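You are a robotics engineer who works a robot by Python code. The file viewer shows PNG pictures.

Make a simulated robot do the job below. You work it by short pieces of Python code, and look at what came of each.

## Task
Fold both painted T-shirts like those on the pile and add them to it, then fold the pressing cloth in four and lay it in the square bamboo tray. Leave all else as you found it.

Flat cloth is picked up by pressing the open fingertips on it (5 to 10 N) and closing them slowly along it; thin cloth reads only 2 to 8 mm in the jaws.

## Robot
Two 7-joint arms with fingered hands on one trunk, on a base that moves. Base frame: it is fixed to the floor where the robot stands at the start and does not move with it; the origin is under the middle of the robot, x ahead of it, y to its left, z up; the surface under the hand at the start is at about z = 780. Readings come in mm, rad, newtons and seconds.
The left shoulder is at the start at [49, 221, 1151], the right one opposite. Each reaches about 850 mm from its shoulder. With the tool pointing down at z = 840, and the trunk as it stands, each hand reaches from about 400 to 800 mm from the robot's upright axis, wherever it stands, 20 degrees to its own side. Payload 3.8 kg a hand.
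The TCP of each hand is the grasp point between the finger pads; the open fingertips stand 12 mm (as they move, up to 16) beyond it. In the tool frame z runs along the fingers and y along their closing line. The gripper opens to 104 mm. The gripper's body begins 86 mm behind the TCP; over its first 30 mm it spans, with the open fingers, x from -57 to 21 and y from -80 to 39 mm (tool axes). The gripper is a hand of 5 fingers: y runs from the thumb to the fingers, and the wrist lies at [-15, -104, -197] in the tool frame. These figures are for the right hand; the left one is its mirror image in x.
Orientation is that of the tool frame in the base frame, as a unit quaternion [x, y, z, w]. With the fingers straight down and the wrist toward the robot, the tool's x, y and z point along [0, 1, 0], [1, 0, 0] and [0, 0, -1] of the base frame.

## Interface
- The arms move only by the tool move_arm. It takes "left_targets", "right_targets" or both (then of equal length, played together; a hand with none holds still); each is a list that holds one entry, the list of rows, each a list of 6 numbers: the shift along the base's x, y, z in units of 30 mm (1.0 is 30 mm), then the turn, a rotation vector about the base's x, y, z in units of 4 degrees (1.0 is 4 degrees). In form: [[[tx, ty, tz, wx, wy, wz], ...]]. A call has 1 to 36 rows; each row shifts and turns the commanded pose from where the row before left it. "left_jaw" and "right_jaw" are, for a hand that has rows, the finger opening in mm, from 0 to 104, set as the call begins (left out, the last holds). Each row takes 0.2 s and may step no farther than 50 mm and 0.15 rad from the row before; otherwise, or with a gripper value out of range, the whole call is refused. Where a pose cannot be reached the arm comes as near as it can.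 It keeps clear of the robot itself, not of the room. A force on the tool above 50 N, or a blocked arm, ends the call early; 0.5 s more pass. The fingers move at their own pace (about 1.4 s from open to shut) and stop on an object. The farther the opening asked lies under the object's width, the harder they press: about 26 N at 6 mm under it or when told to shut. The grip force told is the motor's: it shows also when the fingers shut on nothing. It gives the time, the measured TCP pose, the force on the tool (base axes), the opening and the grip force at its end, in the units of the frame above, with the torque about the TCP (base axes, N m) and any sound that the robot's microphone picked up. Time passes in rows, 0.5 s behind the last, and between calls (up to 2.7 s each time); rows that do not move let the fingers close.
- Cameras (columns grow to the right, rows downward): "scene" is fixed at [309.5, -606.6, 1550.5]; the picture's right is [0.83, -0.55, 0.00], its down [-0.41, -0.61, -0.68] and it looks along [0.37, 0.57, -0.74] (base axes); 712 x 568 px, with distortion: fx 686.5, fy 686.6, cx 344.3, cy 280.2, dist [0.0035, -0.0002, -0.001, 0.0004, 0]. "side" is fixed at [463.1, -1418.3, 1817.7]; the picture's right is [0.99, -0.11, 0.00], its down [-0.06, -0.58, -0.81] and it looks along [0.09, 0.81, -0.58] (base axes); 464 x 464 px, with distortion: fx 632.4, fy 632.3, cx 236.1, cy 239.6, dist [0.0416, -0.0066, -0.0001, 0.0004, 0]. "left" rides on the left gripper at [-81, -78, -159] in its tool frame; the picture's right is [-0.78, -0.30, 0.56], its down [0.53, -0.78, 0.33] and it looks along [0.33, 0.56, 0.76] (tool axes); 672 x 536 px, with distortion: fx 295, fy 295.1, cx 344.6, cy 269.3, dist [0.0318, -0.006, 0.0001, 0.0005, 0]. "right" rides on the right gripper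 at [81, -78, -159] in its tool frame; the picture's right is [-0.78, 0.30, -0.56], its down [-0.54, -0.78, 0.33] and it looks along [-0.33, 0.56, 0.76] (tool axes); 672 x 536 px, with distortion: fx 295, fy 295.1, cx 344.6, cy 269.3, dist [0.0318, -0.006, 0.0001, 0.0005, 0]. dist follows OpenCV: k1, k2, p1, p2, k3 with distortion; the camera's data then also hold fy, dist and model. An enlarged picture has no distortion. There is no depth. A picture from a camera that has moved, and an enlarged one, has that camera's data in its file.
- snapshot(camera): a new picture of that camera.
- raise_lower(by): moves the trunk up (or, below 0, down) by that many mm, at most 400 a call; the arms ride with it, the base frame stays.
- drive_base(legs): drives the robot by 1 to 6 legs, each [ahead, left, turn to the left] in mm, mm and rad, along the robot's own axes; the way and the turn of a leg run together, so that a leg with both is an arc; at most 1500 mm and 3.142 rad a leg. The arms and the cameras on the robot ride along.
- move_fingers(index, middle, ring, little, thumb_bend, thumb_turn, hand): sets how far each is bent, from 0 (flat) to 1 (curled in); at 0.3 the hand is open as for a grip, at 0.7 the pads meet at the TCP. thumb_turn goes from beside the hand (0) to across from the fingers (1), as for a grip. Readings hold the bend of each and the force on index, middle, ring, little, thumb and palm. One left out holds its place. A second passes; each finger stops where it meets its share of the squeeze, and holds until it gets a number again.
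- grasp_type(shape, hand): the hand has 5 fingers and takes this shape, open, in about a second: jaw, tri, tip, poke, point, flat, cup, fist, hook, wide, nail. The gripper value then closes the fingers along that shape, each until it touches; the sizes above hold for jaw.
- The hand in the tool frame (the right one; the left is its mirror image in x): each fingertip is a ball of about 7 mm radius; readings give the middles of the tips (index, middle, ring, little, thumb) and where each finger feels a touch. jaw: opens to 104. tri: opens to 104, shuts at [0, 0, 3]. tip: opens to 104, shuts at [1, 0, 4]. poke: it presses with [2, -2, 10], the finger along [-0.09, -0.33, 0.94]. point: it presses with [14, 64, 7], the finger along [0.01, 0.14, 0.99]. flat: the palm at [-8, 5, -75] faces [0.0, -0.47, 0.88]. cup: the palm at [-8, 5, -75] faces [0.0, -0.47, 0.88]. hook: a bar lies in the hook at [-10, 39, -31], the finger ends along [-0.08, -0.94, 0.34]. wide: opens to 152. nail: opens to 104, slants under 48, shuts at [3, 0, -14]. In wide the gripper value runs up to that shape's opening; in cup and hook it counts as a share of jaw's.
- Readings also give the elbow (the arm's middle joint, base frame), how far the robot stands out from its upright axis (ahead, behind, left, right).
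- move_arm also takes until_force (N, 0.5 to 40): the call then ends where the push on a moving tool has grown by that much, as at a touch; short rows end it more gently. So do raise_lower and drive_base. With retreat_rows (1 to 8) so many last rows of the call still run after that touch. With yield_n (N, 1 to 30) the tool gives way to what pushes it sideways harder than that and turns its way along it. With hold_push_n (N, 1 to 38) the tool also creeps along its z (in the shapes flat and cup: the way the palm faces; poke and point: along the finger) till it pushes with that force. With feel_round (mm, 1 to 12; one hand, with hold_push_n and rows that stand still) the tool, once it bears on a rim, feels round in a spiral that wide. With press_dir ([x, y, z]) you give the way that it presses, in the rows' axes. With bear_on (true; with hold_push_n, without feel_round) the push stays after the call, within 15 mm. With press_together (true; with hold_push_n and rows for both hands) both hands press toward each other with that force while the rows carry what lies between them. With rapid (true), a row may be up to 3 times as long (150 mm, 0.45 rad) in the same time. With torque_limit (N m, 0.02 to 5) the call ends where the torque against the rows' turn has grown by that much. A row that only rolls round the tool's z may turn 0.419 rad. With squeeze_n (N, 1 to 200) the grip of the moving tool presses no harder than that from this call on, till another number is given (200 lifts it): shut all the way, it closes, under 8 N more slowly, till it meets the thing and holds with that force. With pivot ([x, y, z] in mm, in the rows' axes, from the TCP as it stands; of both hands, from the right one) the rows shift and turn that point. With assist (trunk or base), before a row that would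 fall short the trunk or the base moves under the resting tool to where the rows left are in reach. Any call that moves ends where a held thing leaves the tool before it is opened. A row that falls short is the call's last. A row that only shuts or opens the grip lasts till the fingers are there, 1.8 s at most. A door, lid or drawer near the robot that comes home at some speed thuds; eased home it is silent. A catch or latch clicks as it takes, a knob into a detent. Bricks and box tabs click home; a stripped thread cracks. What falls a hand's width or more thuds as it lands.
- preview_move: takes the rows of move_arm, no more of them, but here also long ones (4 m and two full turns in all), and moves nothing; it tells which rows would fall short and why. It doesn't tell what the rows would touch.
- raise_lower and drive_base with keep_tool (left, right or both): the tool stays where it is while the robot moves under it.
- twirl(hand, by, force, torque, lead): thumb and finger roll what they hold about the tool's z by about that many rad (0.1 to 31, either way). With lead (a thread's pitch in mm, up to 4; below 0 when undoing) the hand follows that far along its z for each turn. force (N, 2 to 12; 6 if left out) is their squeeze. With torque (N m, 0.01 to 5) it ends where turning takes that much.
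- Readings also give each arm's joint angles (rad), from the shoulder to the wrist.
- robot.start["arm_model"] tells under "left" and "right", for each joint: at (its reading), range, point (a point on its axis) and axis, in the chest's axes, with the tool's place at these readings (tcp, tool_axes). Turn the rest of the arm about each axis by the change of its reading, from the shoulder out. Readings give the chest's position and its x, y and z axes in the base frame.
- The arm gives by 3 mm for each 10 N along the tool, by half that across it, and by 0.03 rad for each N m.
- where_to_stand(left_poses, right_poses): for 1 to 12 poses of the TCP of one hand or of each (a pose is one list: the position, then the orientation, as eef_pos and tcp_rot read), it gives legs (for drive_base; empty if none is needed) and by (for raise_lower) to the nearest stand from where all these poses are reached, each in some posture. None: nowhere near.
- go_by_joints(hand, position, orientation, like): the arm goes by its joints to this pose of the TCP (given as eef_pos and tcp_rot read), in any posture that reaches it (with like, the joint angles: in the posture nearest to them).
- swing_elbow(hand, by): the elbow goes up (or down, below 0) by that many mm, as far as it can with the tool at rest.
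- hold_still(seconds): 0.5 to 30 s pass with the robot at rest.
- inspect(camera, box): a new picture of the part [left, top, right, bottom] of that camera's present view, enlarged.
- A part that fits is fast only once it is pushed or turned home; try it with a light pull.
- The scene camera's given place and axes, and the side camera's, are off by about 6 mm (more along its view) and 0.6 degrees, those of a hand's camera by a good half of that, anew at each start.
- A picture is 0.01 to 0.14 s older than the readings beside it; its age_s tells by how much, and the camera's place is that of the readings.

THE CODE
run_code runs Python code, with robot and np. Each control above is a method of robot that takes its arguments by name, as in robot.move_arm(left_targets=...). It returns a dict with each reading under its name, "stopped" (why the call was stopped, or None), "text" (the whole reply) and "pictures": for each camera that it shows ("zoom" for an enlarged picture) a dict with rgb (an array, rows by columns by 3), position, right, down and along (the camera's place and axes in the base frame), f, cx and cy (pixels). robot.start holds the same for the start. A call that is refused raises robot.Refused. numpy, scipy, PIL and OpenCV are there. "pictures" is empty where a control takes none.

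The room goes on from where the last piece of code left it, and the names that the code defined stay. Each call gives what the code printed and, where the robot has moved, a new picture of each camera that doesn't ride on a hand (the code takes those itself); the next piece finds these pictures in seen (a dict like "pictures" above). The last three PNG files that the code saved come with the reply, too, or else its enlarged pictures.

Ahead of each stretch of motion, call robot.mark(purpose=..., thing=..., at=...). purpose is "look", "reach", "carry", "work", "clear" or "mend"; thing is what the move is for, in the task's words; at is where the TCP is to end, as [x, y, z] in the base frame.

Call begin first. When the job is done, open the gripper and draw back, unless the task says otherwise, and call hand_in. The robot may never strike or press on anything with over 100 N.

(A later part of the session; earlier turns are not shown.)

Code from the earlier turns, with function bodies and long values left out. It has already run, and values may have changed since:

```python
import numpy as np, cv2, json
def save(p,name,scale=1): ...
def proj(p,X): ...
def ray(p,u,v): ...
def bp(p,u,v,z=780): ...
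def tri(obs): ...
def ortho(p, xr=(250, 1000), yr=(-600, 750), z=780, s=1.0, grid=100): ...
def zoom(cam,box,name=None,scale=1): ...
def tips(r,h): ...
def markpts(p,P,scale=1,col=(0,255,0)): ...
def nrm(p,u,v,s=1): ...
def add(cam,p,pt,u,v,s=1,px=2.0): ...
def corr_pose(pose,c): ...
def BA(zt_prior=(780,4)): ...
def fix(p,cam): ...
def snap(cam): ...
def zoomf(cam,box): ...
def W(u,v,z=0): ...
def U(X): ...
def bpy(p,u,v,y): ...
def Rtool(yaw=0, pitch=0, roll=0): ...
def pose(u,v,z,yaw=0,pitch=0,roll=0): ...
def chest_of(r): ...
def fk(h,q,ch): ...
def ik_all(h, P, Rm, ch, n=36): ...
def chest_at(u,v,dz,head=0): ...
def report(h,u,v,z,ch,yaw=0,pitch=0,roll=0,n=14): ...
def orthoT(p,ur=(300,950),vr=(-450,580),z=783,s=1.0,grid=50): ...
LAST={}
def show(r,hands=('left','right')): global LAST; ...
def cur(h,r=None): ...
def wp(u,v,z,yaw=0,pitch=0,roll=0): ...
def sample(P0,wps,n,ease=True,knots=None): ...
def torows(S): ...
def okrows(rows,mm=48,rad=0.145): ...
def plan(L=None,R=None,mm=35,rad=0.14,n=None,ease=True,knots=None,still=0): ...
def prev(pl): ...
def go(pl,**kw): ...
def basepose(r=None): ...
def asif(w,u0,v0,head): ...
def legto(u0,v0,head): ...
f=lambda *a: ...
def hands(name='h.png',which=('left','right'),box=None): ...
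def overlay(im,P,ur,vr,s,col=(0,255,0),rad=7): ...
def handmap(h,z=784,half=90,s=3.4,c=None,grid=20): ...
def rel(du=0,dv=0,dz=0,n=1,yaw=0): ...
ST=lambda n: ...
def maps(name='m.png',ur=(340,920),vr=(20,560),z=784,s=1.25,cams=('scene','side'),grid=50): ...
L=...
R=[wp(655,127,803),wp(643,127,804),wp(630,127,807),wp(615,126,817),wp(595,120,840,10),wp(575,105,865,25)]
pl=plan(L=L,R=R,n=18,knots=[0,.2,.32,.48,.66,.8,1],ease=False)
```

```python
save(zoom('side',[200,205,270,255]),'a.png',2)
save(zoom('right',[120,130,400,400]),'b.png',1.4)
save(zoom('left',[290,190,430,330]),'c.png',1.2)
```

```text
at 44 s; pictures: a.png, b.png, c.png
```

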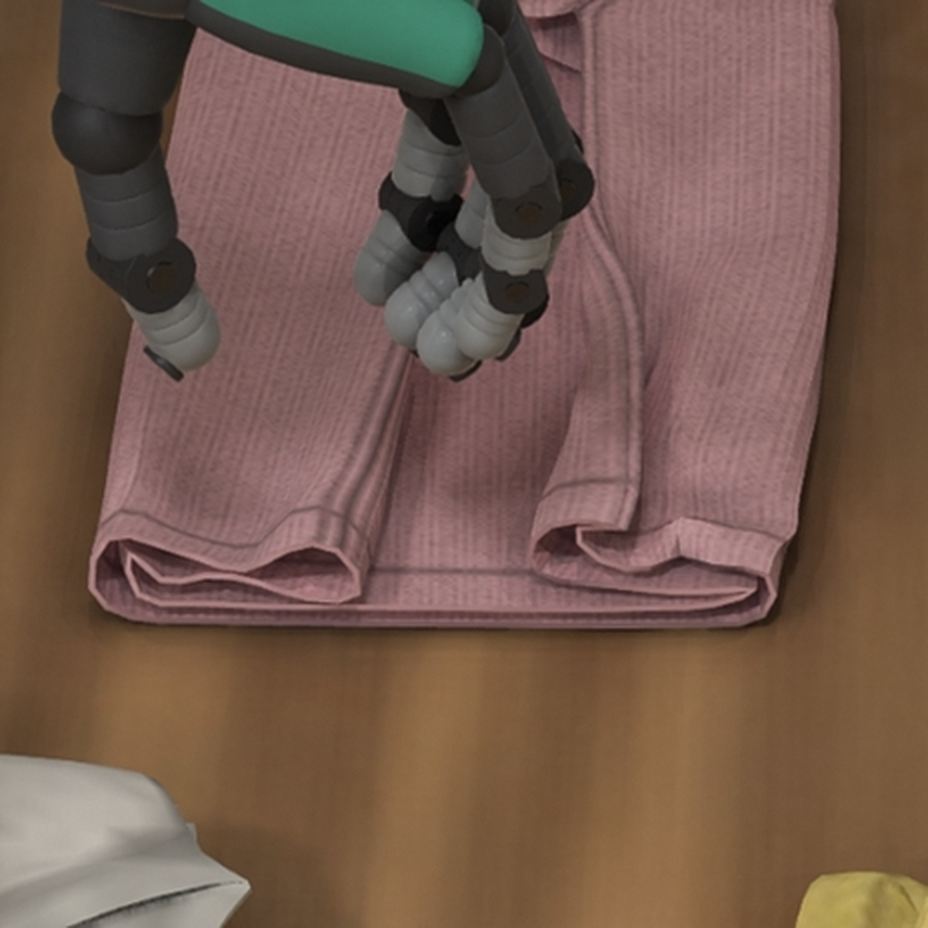

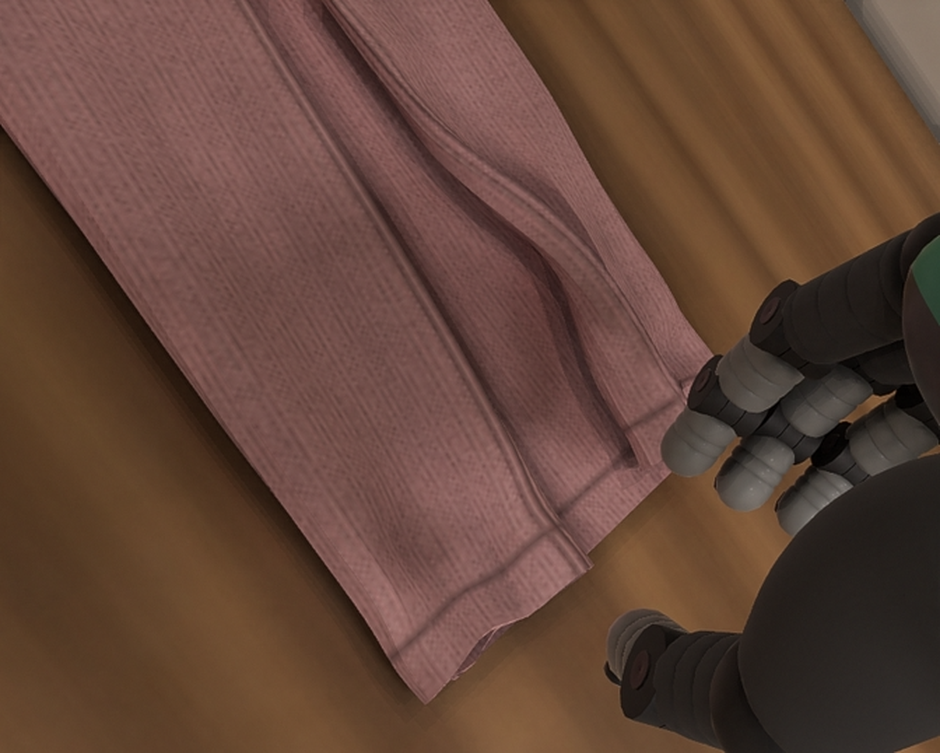

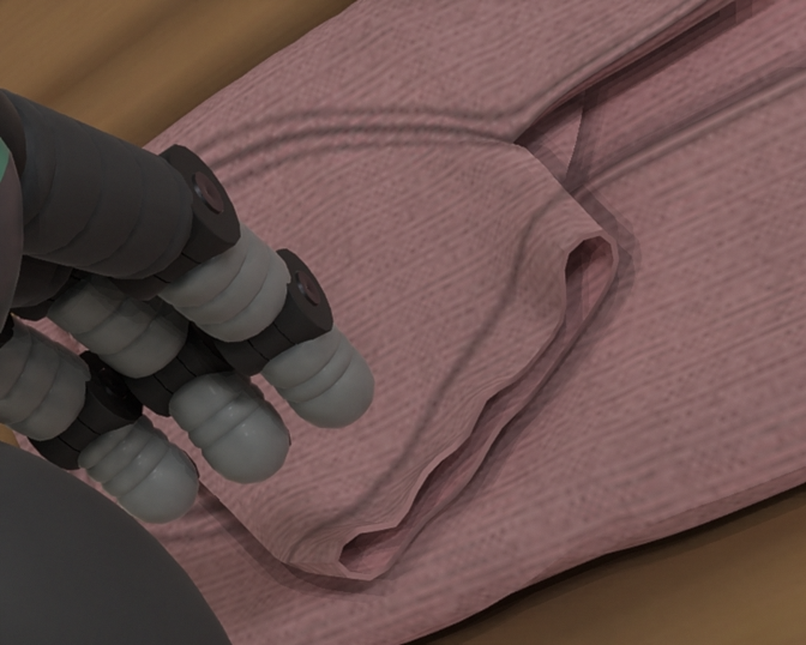

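```python
L=[wp(600,290,865,-35),wp(650,170,845,-80),wp(652,124,820,-90),wp(652,124,797,-90),wp(652,125,950,-90),wp(652,250,915,-90),wp(652,340,825,-90),wp(652,400,850,-90)]
R=[wp(555,85,865,55),wp(545,105,845,82),wp(550,124,820,90),wp(550,124,797,90),wp(550,125,950,90),wp(550,250,915,90),wp(550,340,825,90),wp(550,380,850,90)]
pl=plan(L=L,R=R,n=32,knots=np.linspace(0,1,9),ease=False);t=prev(pl)
ch=chest_of(LAST)
report('left',652,124,797,ch,yaw=-90);report('left',652,125,950,ch,yaw=-90);report('left',652,340,825,ch,yaw=-90)
report('right',550,124,797,ch,yaw=90);report('right',550,124,950,ch,yaw=90);report('right',550,340,825,ch,yaw=90)
```

```text
rows 32 | right hand would fall short: row 28, 29, 30, 31, 32 (row 28: joint 2 at its end (1 is at the shoulder); short by 10.0 mm and 0.0 rad; no clear posture reaches the last pose from here; it does with the base 71.0 mm ahead and 71.0 to the left; it does with the tool turned by [0.524, -0.087, 0.0] rad about the base axes; with assist the robot looks for a place from which the rows are in reach)
left (652, 124, 797, -90, 0) n 6 best q [ 1.27  0.5  -0.76  1.35  1.51 -1.57 -1.02] elb [372. 348. 909.] elb v 273.0 368.0 z 857.0 1137.0
left (652, 125, 950, -90, 0) n 4 best q [ 2.02  0.65 -1.5   1.29 -0.95  1.41  2.16] elb [ 382.  380. 1080.] elb v 339.0 380.0 z 986.0 1191.0
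left (652, 340, 825, -90, 0) n 9 best q [ 2.14 -0.09  2.17  1.02  1.43  1.76  0.72] elb [ 432.  228. 1103.] elb v 228.0 417.0 z 918.0 1137.0
right (550, 124, 797, 90, 0) n 8 best q [ 1.16  0.19 -0.9   1.67  1.12 -1.43 -0.39] elb [ 418. -246.  866.] elb v -289.0 -98.0 z 813.0 1202.0
right (550, 124, 950, 90, 0) n 4 best q [ 2.37  0.34 -1.86  1.61  2.31 -0.86 -0.43] elb [ 436. -283. 1169.] elb v -283.0 -162.0 z 906.0 1270.0
right (550, 340, 825, 90, 0) NONE
at 44 s; pictures: scene, side
```

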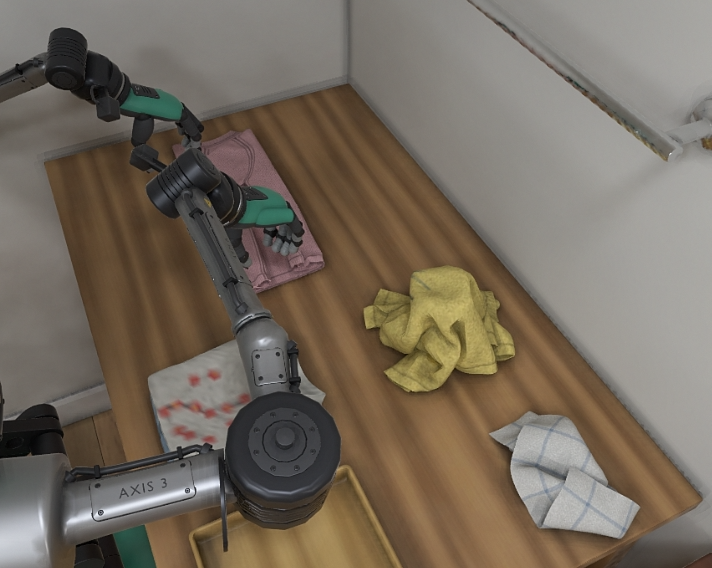

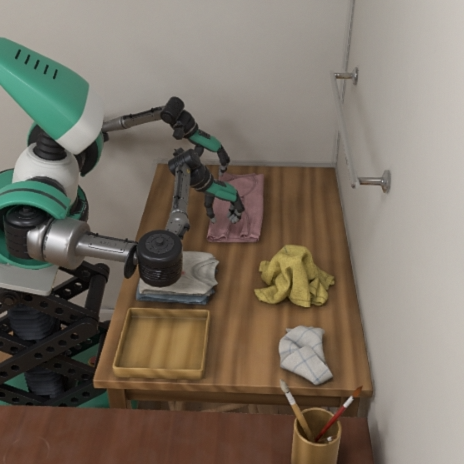

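```python
robot.mark(purpose='reach',thing='pink T-shirt, hem corners',at=list(W(652,124,800)))
L=[wp(600,290,868,-35),wp(648,180,852,-78),wp(652,126,826,-90)]
R=[wp(556,92,862,50),wp(548,105,848,76),wp(550,122,826,88)]
pl=plan(L=L,R=R,mm=40,knots=np.linspace(0,1,4));t=prev(pl)
r=go(pl,left_jaw=30,right_jaw=30)
save(np.hstack([handmap('left',z=793),handmap('right',z=793)]),'a.png')
```

```text
rows 22 | every row is in reach
t 48.8 stopped None
left uvz [652.4 126.1 824.2] yaw -89.9 zaxis [-0.   -0.01 -1.  ] F [-0.3  0.4 -0.1] w 29.5 gf 0.1 ff [0.0, 0.0, 0.1, 0.0, 0.0, 0.0]
   elbow [377. 343. 915.] q [1.28, 0.47, -0.68, 1.35, 1.48, -1.64, -0.99] tips [[-6.1, 21.7, 3.8], [11.5, 21.7, 4.6], [26.5, 21.8, -0.2], [42.8, 23.4, -12.0], [-0.4, -22.9, 3.5]]
right uvz [550.9 119.8 825.6] yaw 87.7 zaxis [-0.01 -0.   -1.  ] F [0.8 0.1 0.8] w 29.9 gf 0.0 ff [0.0, 0.0, 0.1, 0.1, 0.0, 0.0]
   elbow [ 460. -291.  980.] q [1.61, 0.38, -1.34, 1.69, 1.5, -1.1, -0.22] tips [[5.6, 22.4, 3.8], [-10.9, 22.8, 4.3], [-27.4, 23.1, -0.3], [-41.1, 24.9, -12.0], [0.1, -23.0, 3.0]]
at 49 s; pictures: scene, side, a.png
```

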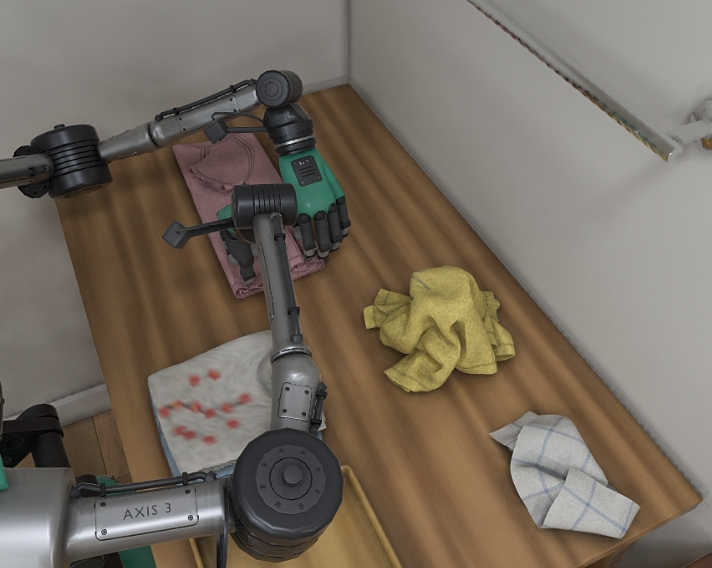

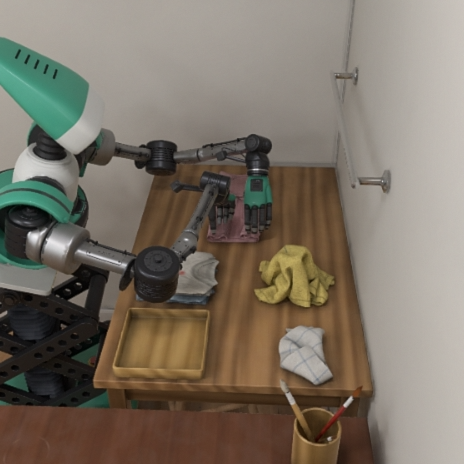

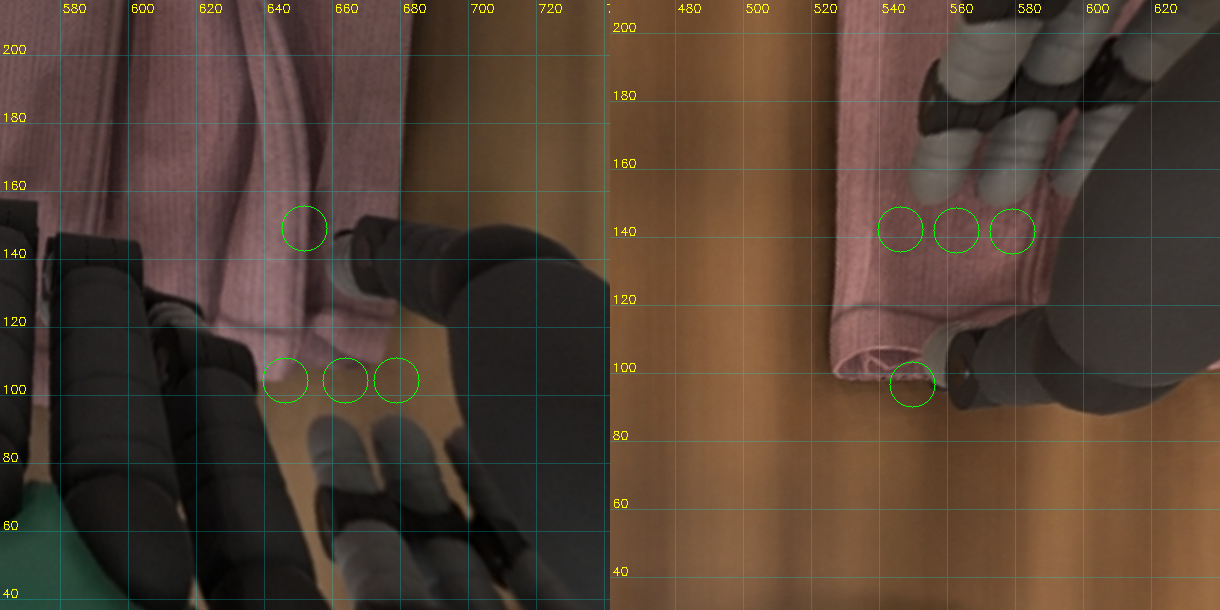

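```python
robot.mark(purpose='work',thing='pink T-shirt: pinch the hem corners',at=list(W(652,135,795)))
r=go(dict(left_targets=[rel(0,9,-12,2)+rel(0,0,-10,2)+ST(3)],right_targets=[rel(0,13,-13,2)+rel(0,0,-10,2)+ST(3)]),hold_push_n=8)
r=go(dict(left_targets=[rel(0,4,-1,2)+ST(3)],right_targets=[rel(0,4,-1,2)+ST(3)]),hold_push_n=8,left_jaw=0,right_jaw=0)
hands();save(zoom('side',[200,205,270,255]),'a.png',2)
```

```text
t 50.7 stopped None
left uvz [652.4 133.9 794.9] yaw -89.7 zaxis [ 0.   -0.01 -1.  ] F [0.8 0.9 9.9] w 30.9 gf 0.0 ff [0.0, 0.0, 0.1, 0.0, 0.0, 0.0]
   elbow [368. 344. 902.] q [1.23, 0.48, -0.68, 1.34, 1.47, -1.6, -1.05] tips [[-6.1, 21.7, 3.8], [11.0, 22.4, 3.2], [26.5, 21.8, -0.2], [42.8, 23.4, -12.0], [0.7, -23.6, 2.6]]
right uvz [550.7 134.2 795.1] yaw 87.9 zaxis [-0. -0. -1.] F [-0.4 -1.2  8.1] w 29.8 gf 0.0 ff [0.1, 0.0, 0.0, 0.0, 0.0, 0.1]
   elbow [ 459. -281.  963.] q [1.56, 0.34, -1.38, 1.64, 1.45, -1.06, -0.23] tips [[5.6, 22.4, 3.8], [-11.0, 20.5, 4.6], [-27.4, 23.1, -0.3], [-41.1, 24.9, -12.0], [0.3, -24.8, 3.3]]
t 52.2 stopped None
left uvz [652.  138.2 794.8] yaw -89.7 zaxis [ 0.   -0.01 -1.  ] F [-0.4 -1.   7.6] w 0.1 gf 4.3 ff [0.1, 0.1, 0.0, 0.0, 0.0, 0.0]
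   elbow [368. 350. 905.] q [1.23, 0.49, -0.68, 1.34, 1.47, -1.6, -1.06] tips [[-5.8, 7.6, 3.6], [10.7, 5.3, 5.4], [27.4, -0.4, -0.4], [43.1, 3.6, -12.1], [0.1, -12.4, 4.0]]
right uvz [549.4 138.8 795.9] yaw 88.0 zaxis [-0.  0. -1.] F [0.6 3.2 7.4] w 0.0 gf 3.9 ff [0.0, 0.0, 0.1, 0.0, 0.0, 0.0]
   elbow [ 458. -277.  961.] q [1.56, 0.32, -1.37, 1.63, 1.44, -1.05, -0.22] tips [[6.8, 3.2, 4.5], [-10.7, 3.9, 5.4], [-28.4, 2.3, 0.7], [-43.4, 3.9, -11.5], [-1.0, -15.1, 2.6]]
at 52 s; pictures: scene, side, h.png, a.png
```

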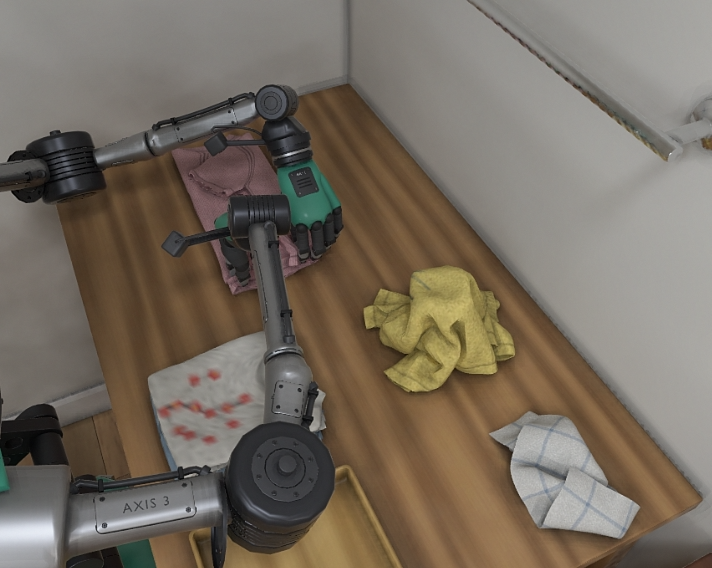

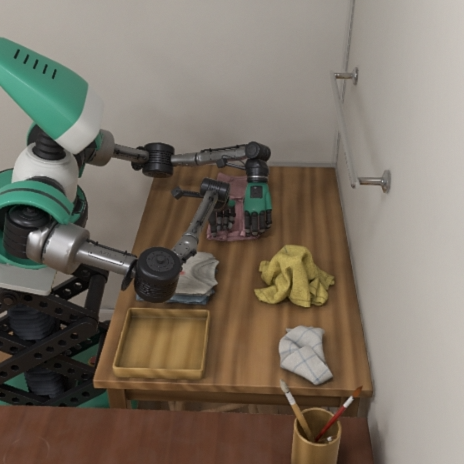

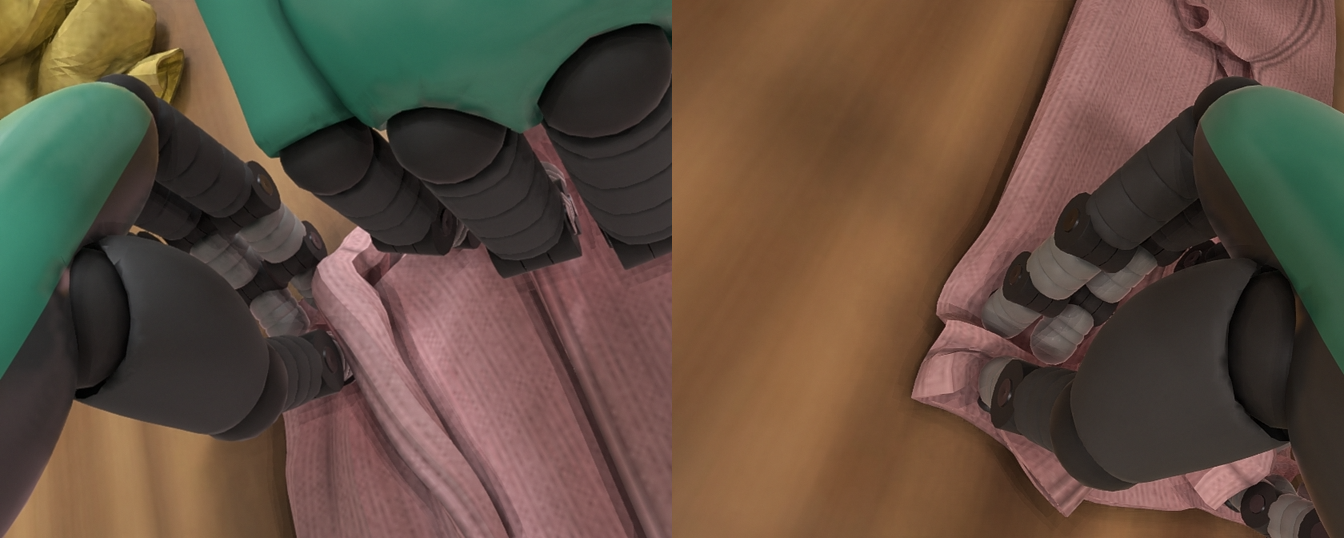

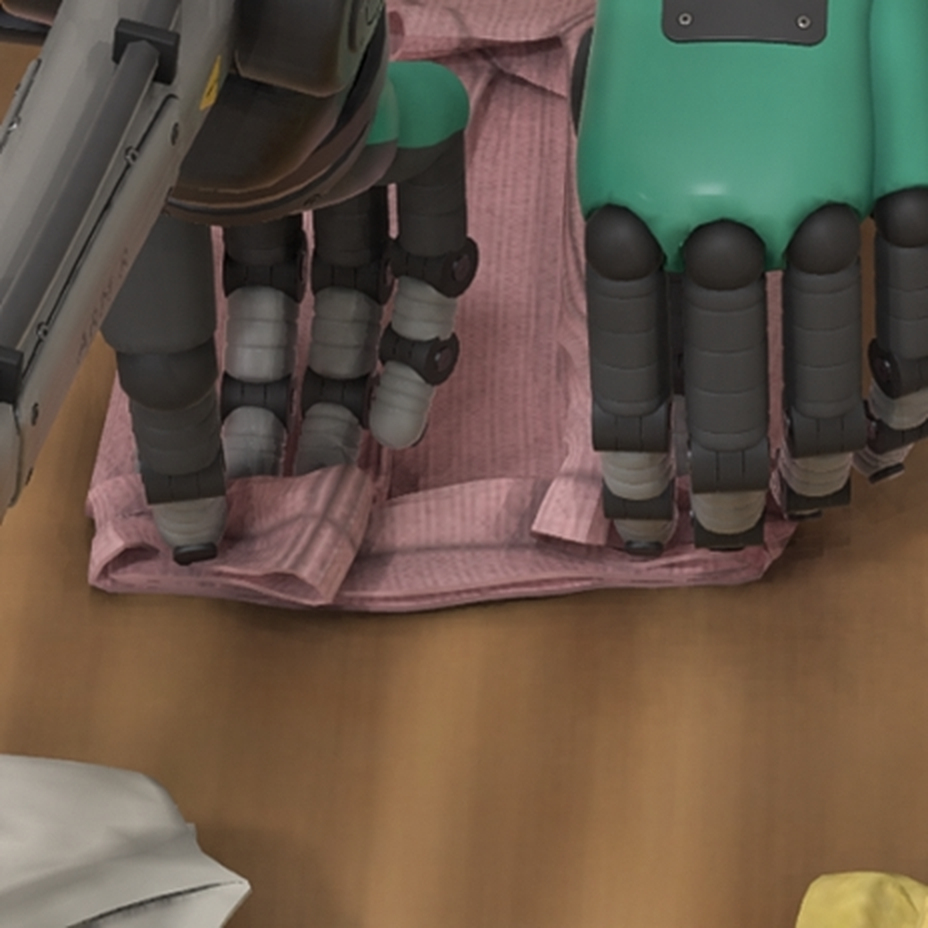

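```python
robot.mark(purpose='work',thing='pink T-shirt: fold the hem up to the shoulders',at=list(W(652,285,825)))
L=[wp(652,122,830,-90),wp(652,100,890,-90),wp(652,95,945,-90)]
R=[wp(550,122,831,88),wp(550,100,891,88),wp(550,95,946,88)]
pl=plan(L=L,R=R,mm=22)
for v in pl.values(): v[0][:0]=ST(1)
t=prev(pl)
r=go(pl)
hands();save(zoom('side',[170,130,310,270]),'a.png',2);maps(ur=(480,780),vr=(40,510),z=790,s=1.5,cams=('scene','side','left'),grid=25)
```

```text
rows 11 | every row is in reach
t 54.9 stopped None
left uvz [652.1  96.1 939.5] yaw -90.3 zaxis [-0.  0. -1.] F [ 0.6  0.6 -0.2] w 0.1 gf 26.4 ff [0.1, 0.0, 0.1, 0.0, 0.1, 0.0]
   elbow [412. 314. 965.] q [1.51, 0.36, -0.65, 1.29, 1.51, -1.79, -0.84] tips [[-2.3, 6.7, 4.2], [12.2, 4.9, 4.4], [27.4, -0.4, -0.4], [42.4, 2.7, -12.3], [1.1, -8.0, 2.1]]
right uvz [549.9  93.5 941.5] yaw 88.0 zaxis [-0. -0. -1.] F [0.5 0.2 0.5] w 0.0 gf 25.7 ff [0.0, 0.0, 0.0, 0.0, 0.0, 0.0]
   elbow [ 461. -303. 1022.] q [1.76, 0.41, -1.18, 1.7, 1.66, -1.3, -0.19] tips [[6.8, 3.2, 4.5], [-14.1, 3.3, 4.9], [-27.7, -0.5, 0.4], [-41.4, 1.8, -12.2], [0.2, -11.0, 2.1]]
at 55 s; pictures: scene, side, h.png, a.png, m.png
```

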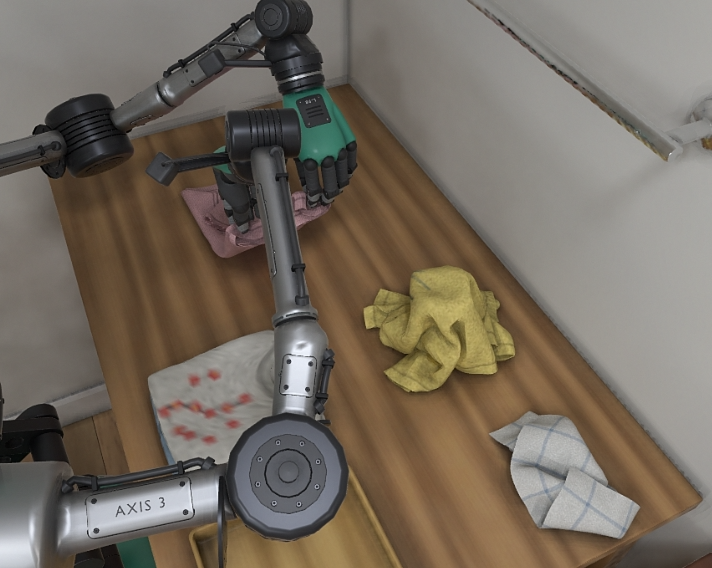

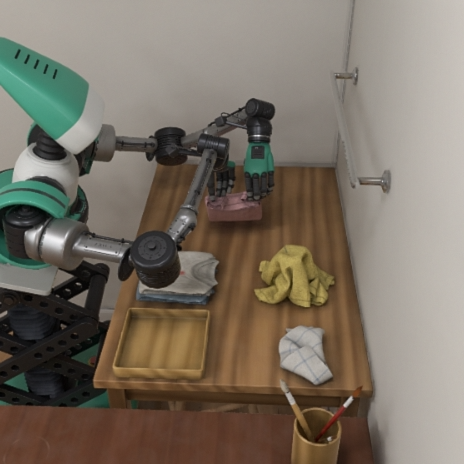

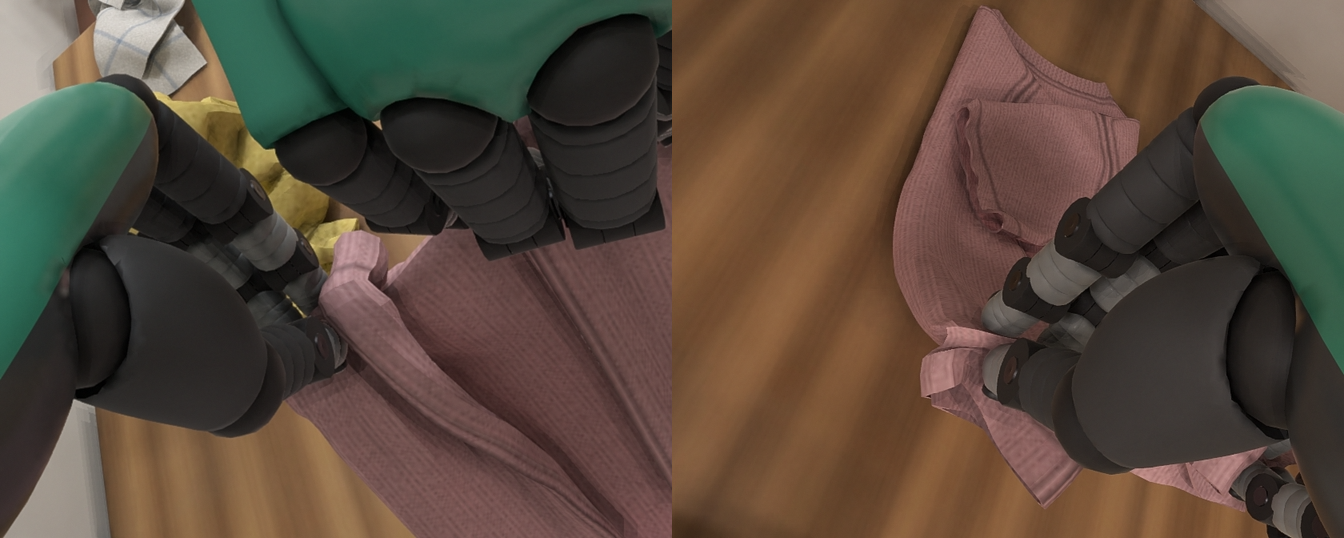

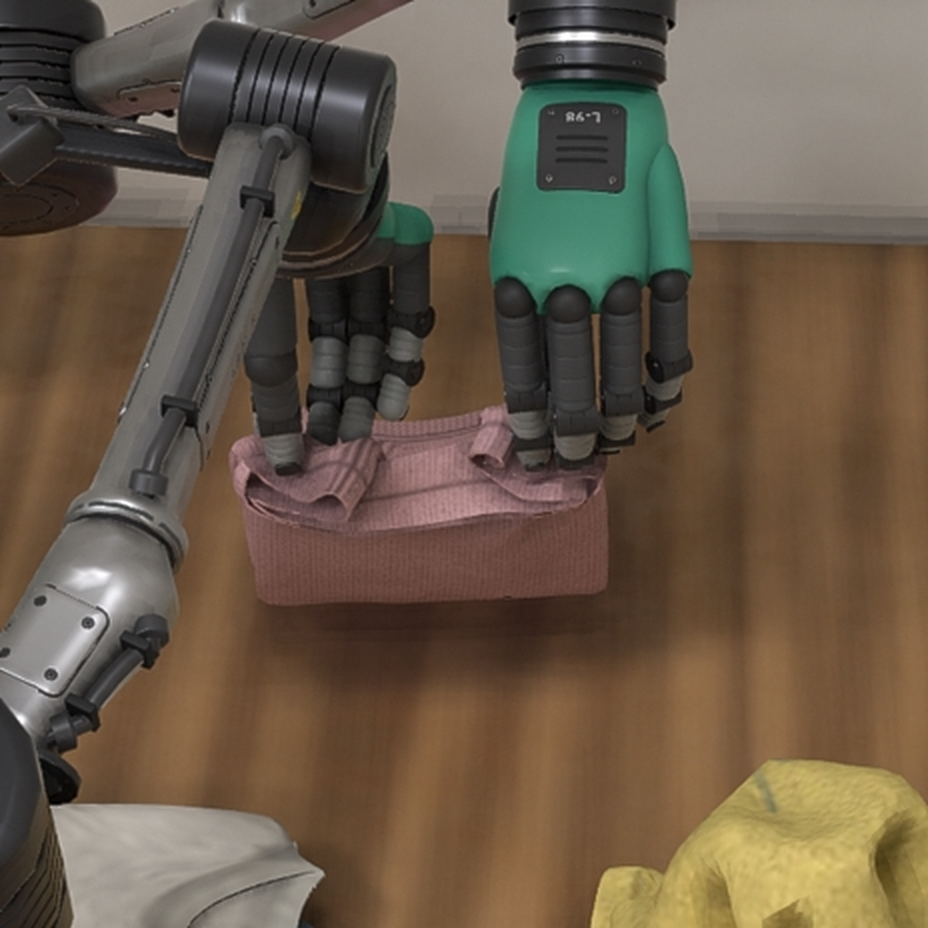

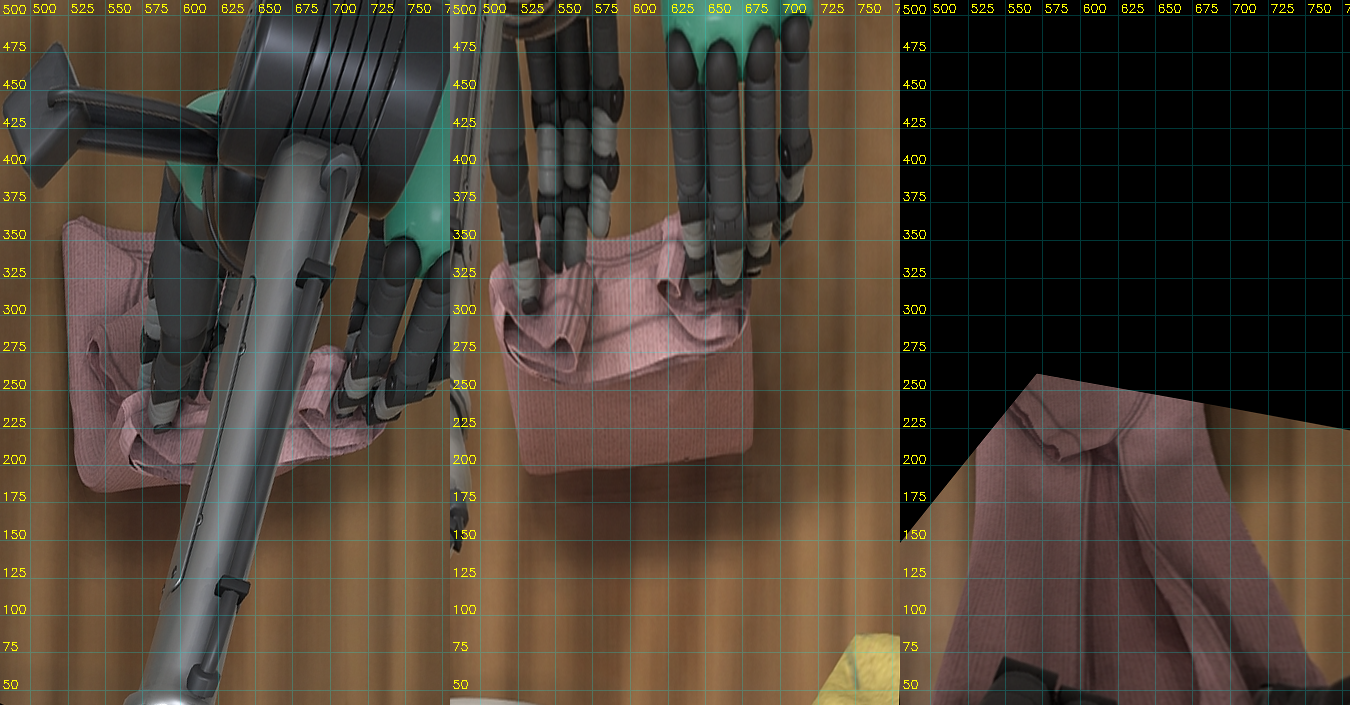

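```python
pts=[(150,925),(220,897),(272,858),(302,824)]
L=[wp(652-5*(i+1)/4,v+2,z,-90) for i,(v,z) in enumerate(pts)]
R=[wp(550-5*(i+1)/4,v-2,z,88) for i,(v,z) in enumerate(pts)]
pl=plan(L=L,R=R,mm=24);t=prev(pl)
r=go(pl)
hands();save(zoom('side',[170,130,310,270]),'a.png',2);maps(ur=(480,780),vr=(90,440),z=795,s=1.6,cams=('scene','side','left'),grid=25)
```

```text
rows 14 | every row is in reach
t 58.2 stopped None
left uvz [647.2 304.4 825.9] yaw -89.9 zaxis [-0. -0. -1.] F [-1.6 -0.  -0.1] w 0.1 gf 26.0 ff [0.1, 0.0, 0.1, 0.0, 0.0, 0.1]
   elbow [348. 400. 936.] q [1.3, 0.69, -0.56, 1.14, 1.56, -1.81, -1.33] tips [[-2.3, 6.7, 4.2], [12.2, 4.9, 4.4], [27.4, -0.4, -0.4], [42.4, 2.7, -12.3], [1.1, -8.0, 2.1]]
right uvz [546.9 300.6 822.3] yaw 88.0 zaxis [-0. -0. -1.] F [0.8 0.2 0.3] w 0.0 gf 26.0 ff [0.0, 0.1, 0.0, 0.0, 0.1, 0.0]
   elbow [ 446. -111. 1014.] q [1.76, -0.24, -1.49, 1.0, 1.6, -0.98, -0.27] tips [[6.8, 3.2, 4.5], [-14.1, 3.3, 4.9], [-27.7, -0.5, 0.4], [-41.4, 1.8, -12.2], [0.2, -11.0, 2.1]]
at 59 s; pictures: scene, side, h.png, a.png, m.png
```

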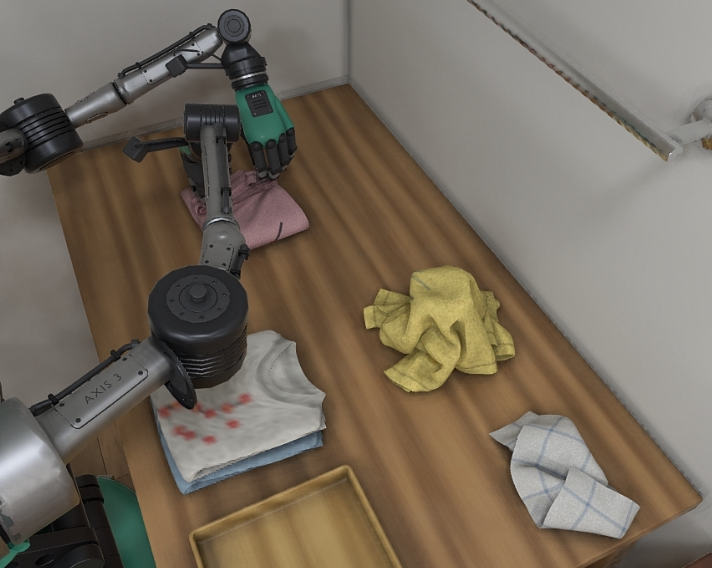

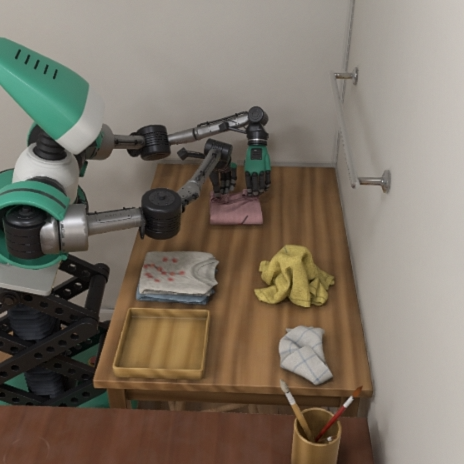

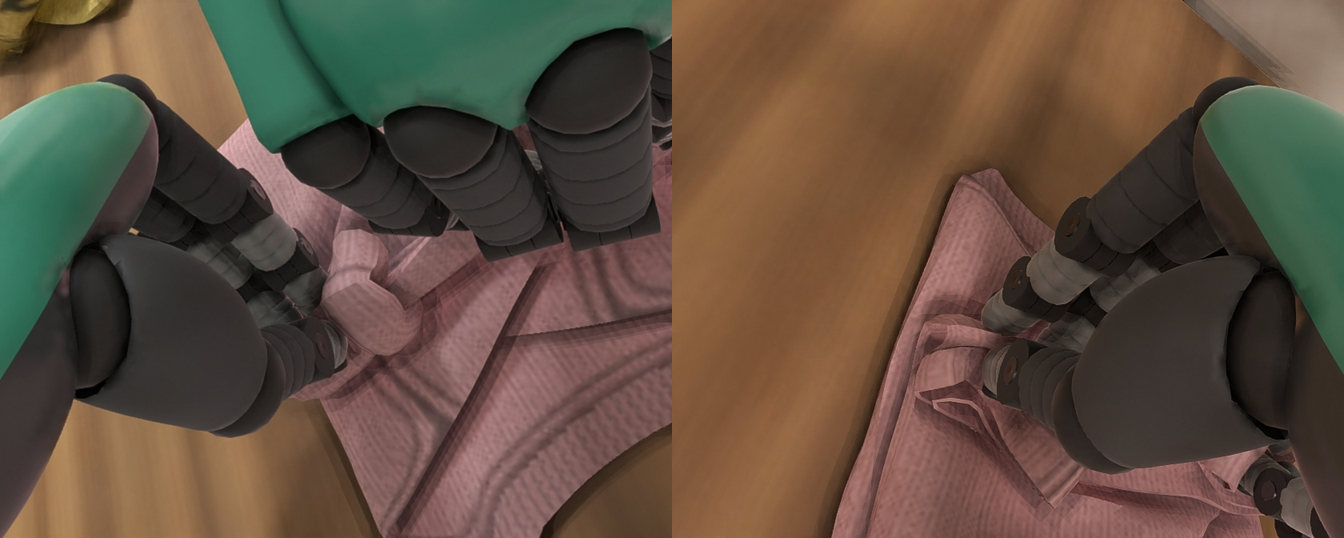

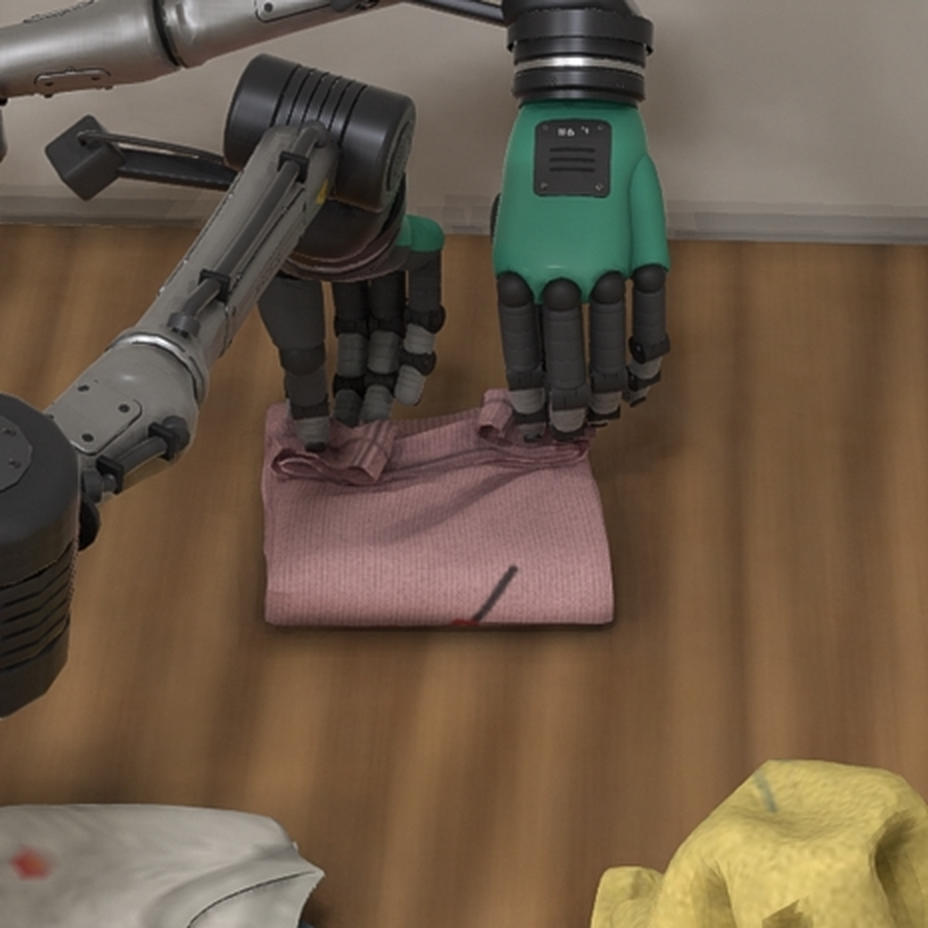

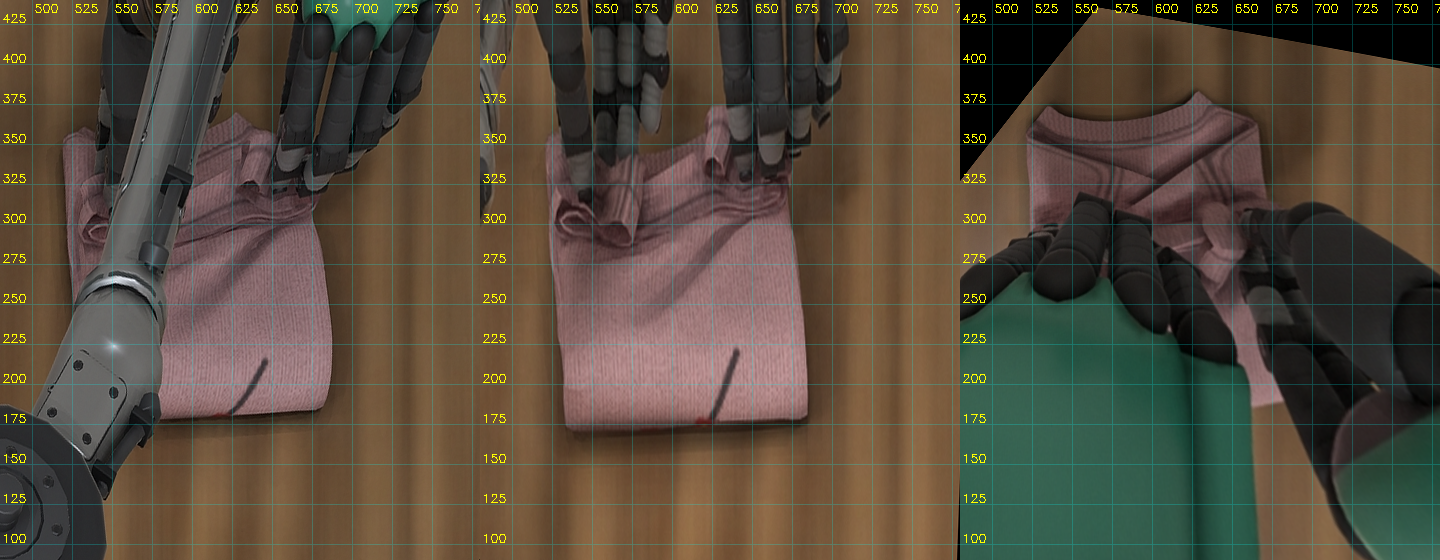

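```python
robot.mark(purpose='clear',thing='pink T-shirt: let go and smooth the hem',at=list(W(640,390,860)))
L=[wp(645,303,833,-90,-5),wp(643,303,828,-90,-8),wp(640,335,826,-88,-8),wp(637,372,822,-86,-8),wp(634,392,830,-86,-6),wp(630,392,862,-86,0)]
R=[wp(547,299,834,88,14),wp(547,298,834,88,24),wp(546,330,833,88,25),wp(544,365,829,88,26),wp(542,380,838,88,27),wp(530,360,870,84,24)]
pl=plan(L=L,R=R,n=20,knots=[0,.18,.32,.5,.7,.84,1],ease=False);t=prev(pl);print([okrows(v[0]) for v in pl.values()])
if 'every row' in t:
    r=go(pl,left_jaw=54,right_jaw=54)
    hands();save(zoom('side',[180,150,290,260]),'a.png',2);maps(ur=(480,780),vr=(90,440),z=800,s=1.6,cams=('scene','side','left'),grid=25)
```

```text
rows 20 | every row is in reach
[np.True_, np.True_]
t 63.0 stopped None
left uvz [630.1 391.5 862.3] yaw -86.3 zaxis [ 0.  0. -1.] F [-0.2  0.7 -0.4] w 54.0 gf 0.0 ff [0.0, 0.0, 0.0, 0.0, 0.0, 0.0]
   elbow [332. 420. 961.] q [1.36, 0.8, -0.5, 1.02, 1.57, -1.92, -1.43] tips [[-5.7, 34.8, 4.2], [10.8, 33.6, 3.6], [26.7, 35.3, 0.1], [42.0, 37.0, -12.5], [0.1, -34.7, 3.4]]
right uvz [530.7 360.8 872. ] yaw 83.8 zaxis [ 0.05  0.41 -0.91] F [ 0.5  0.2 -0.7] w 53.7 gf 0.1 ff [0.1, 0.0, 0.0, 0.0, 0.0, 0.1]
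   elbow [ 454. -139. 1023.] q [1.8, -0.15, -1.6, 1.23, 1.53, -0.47, -0.02] tips [[5.9, 34.0, 4.1], [-11.0, 34.5, 4.3], [-28.3, 35.4, 0.1], [-42.6, 35.6, -12.4], [0.6, -35.1, 3.3]]
at 63 s; pictures: scene, side, h.png, a.png, m.png
```

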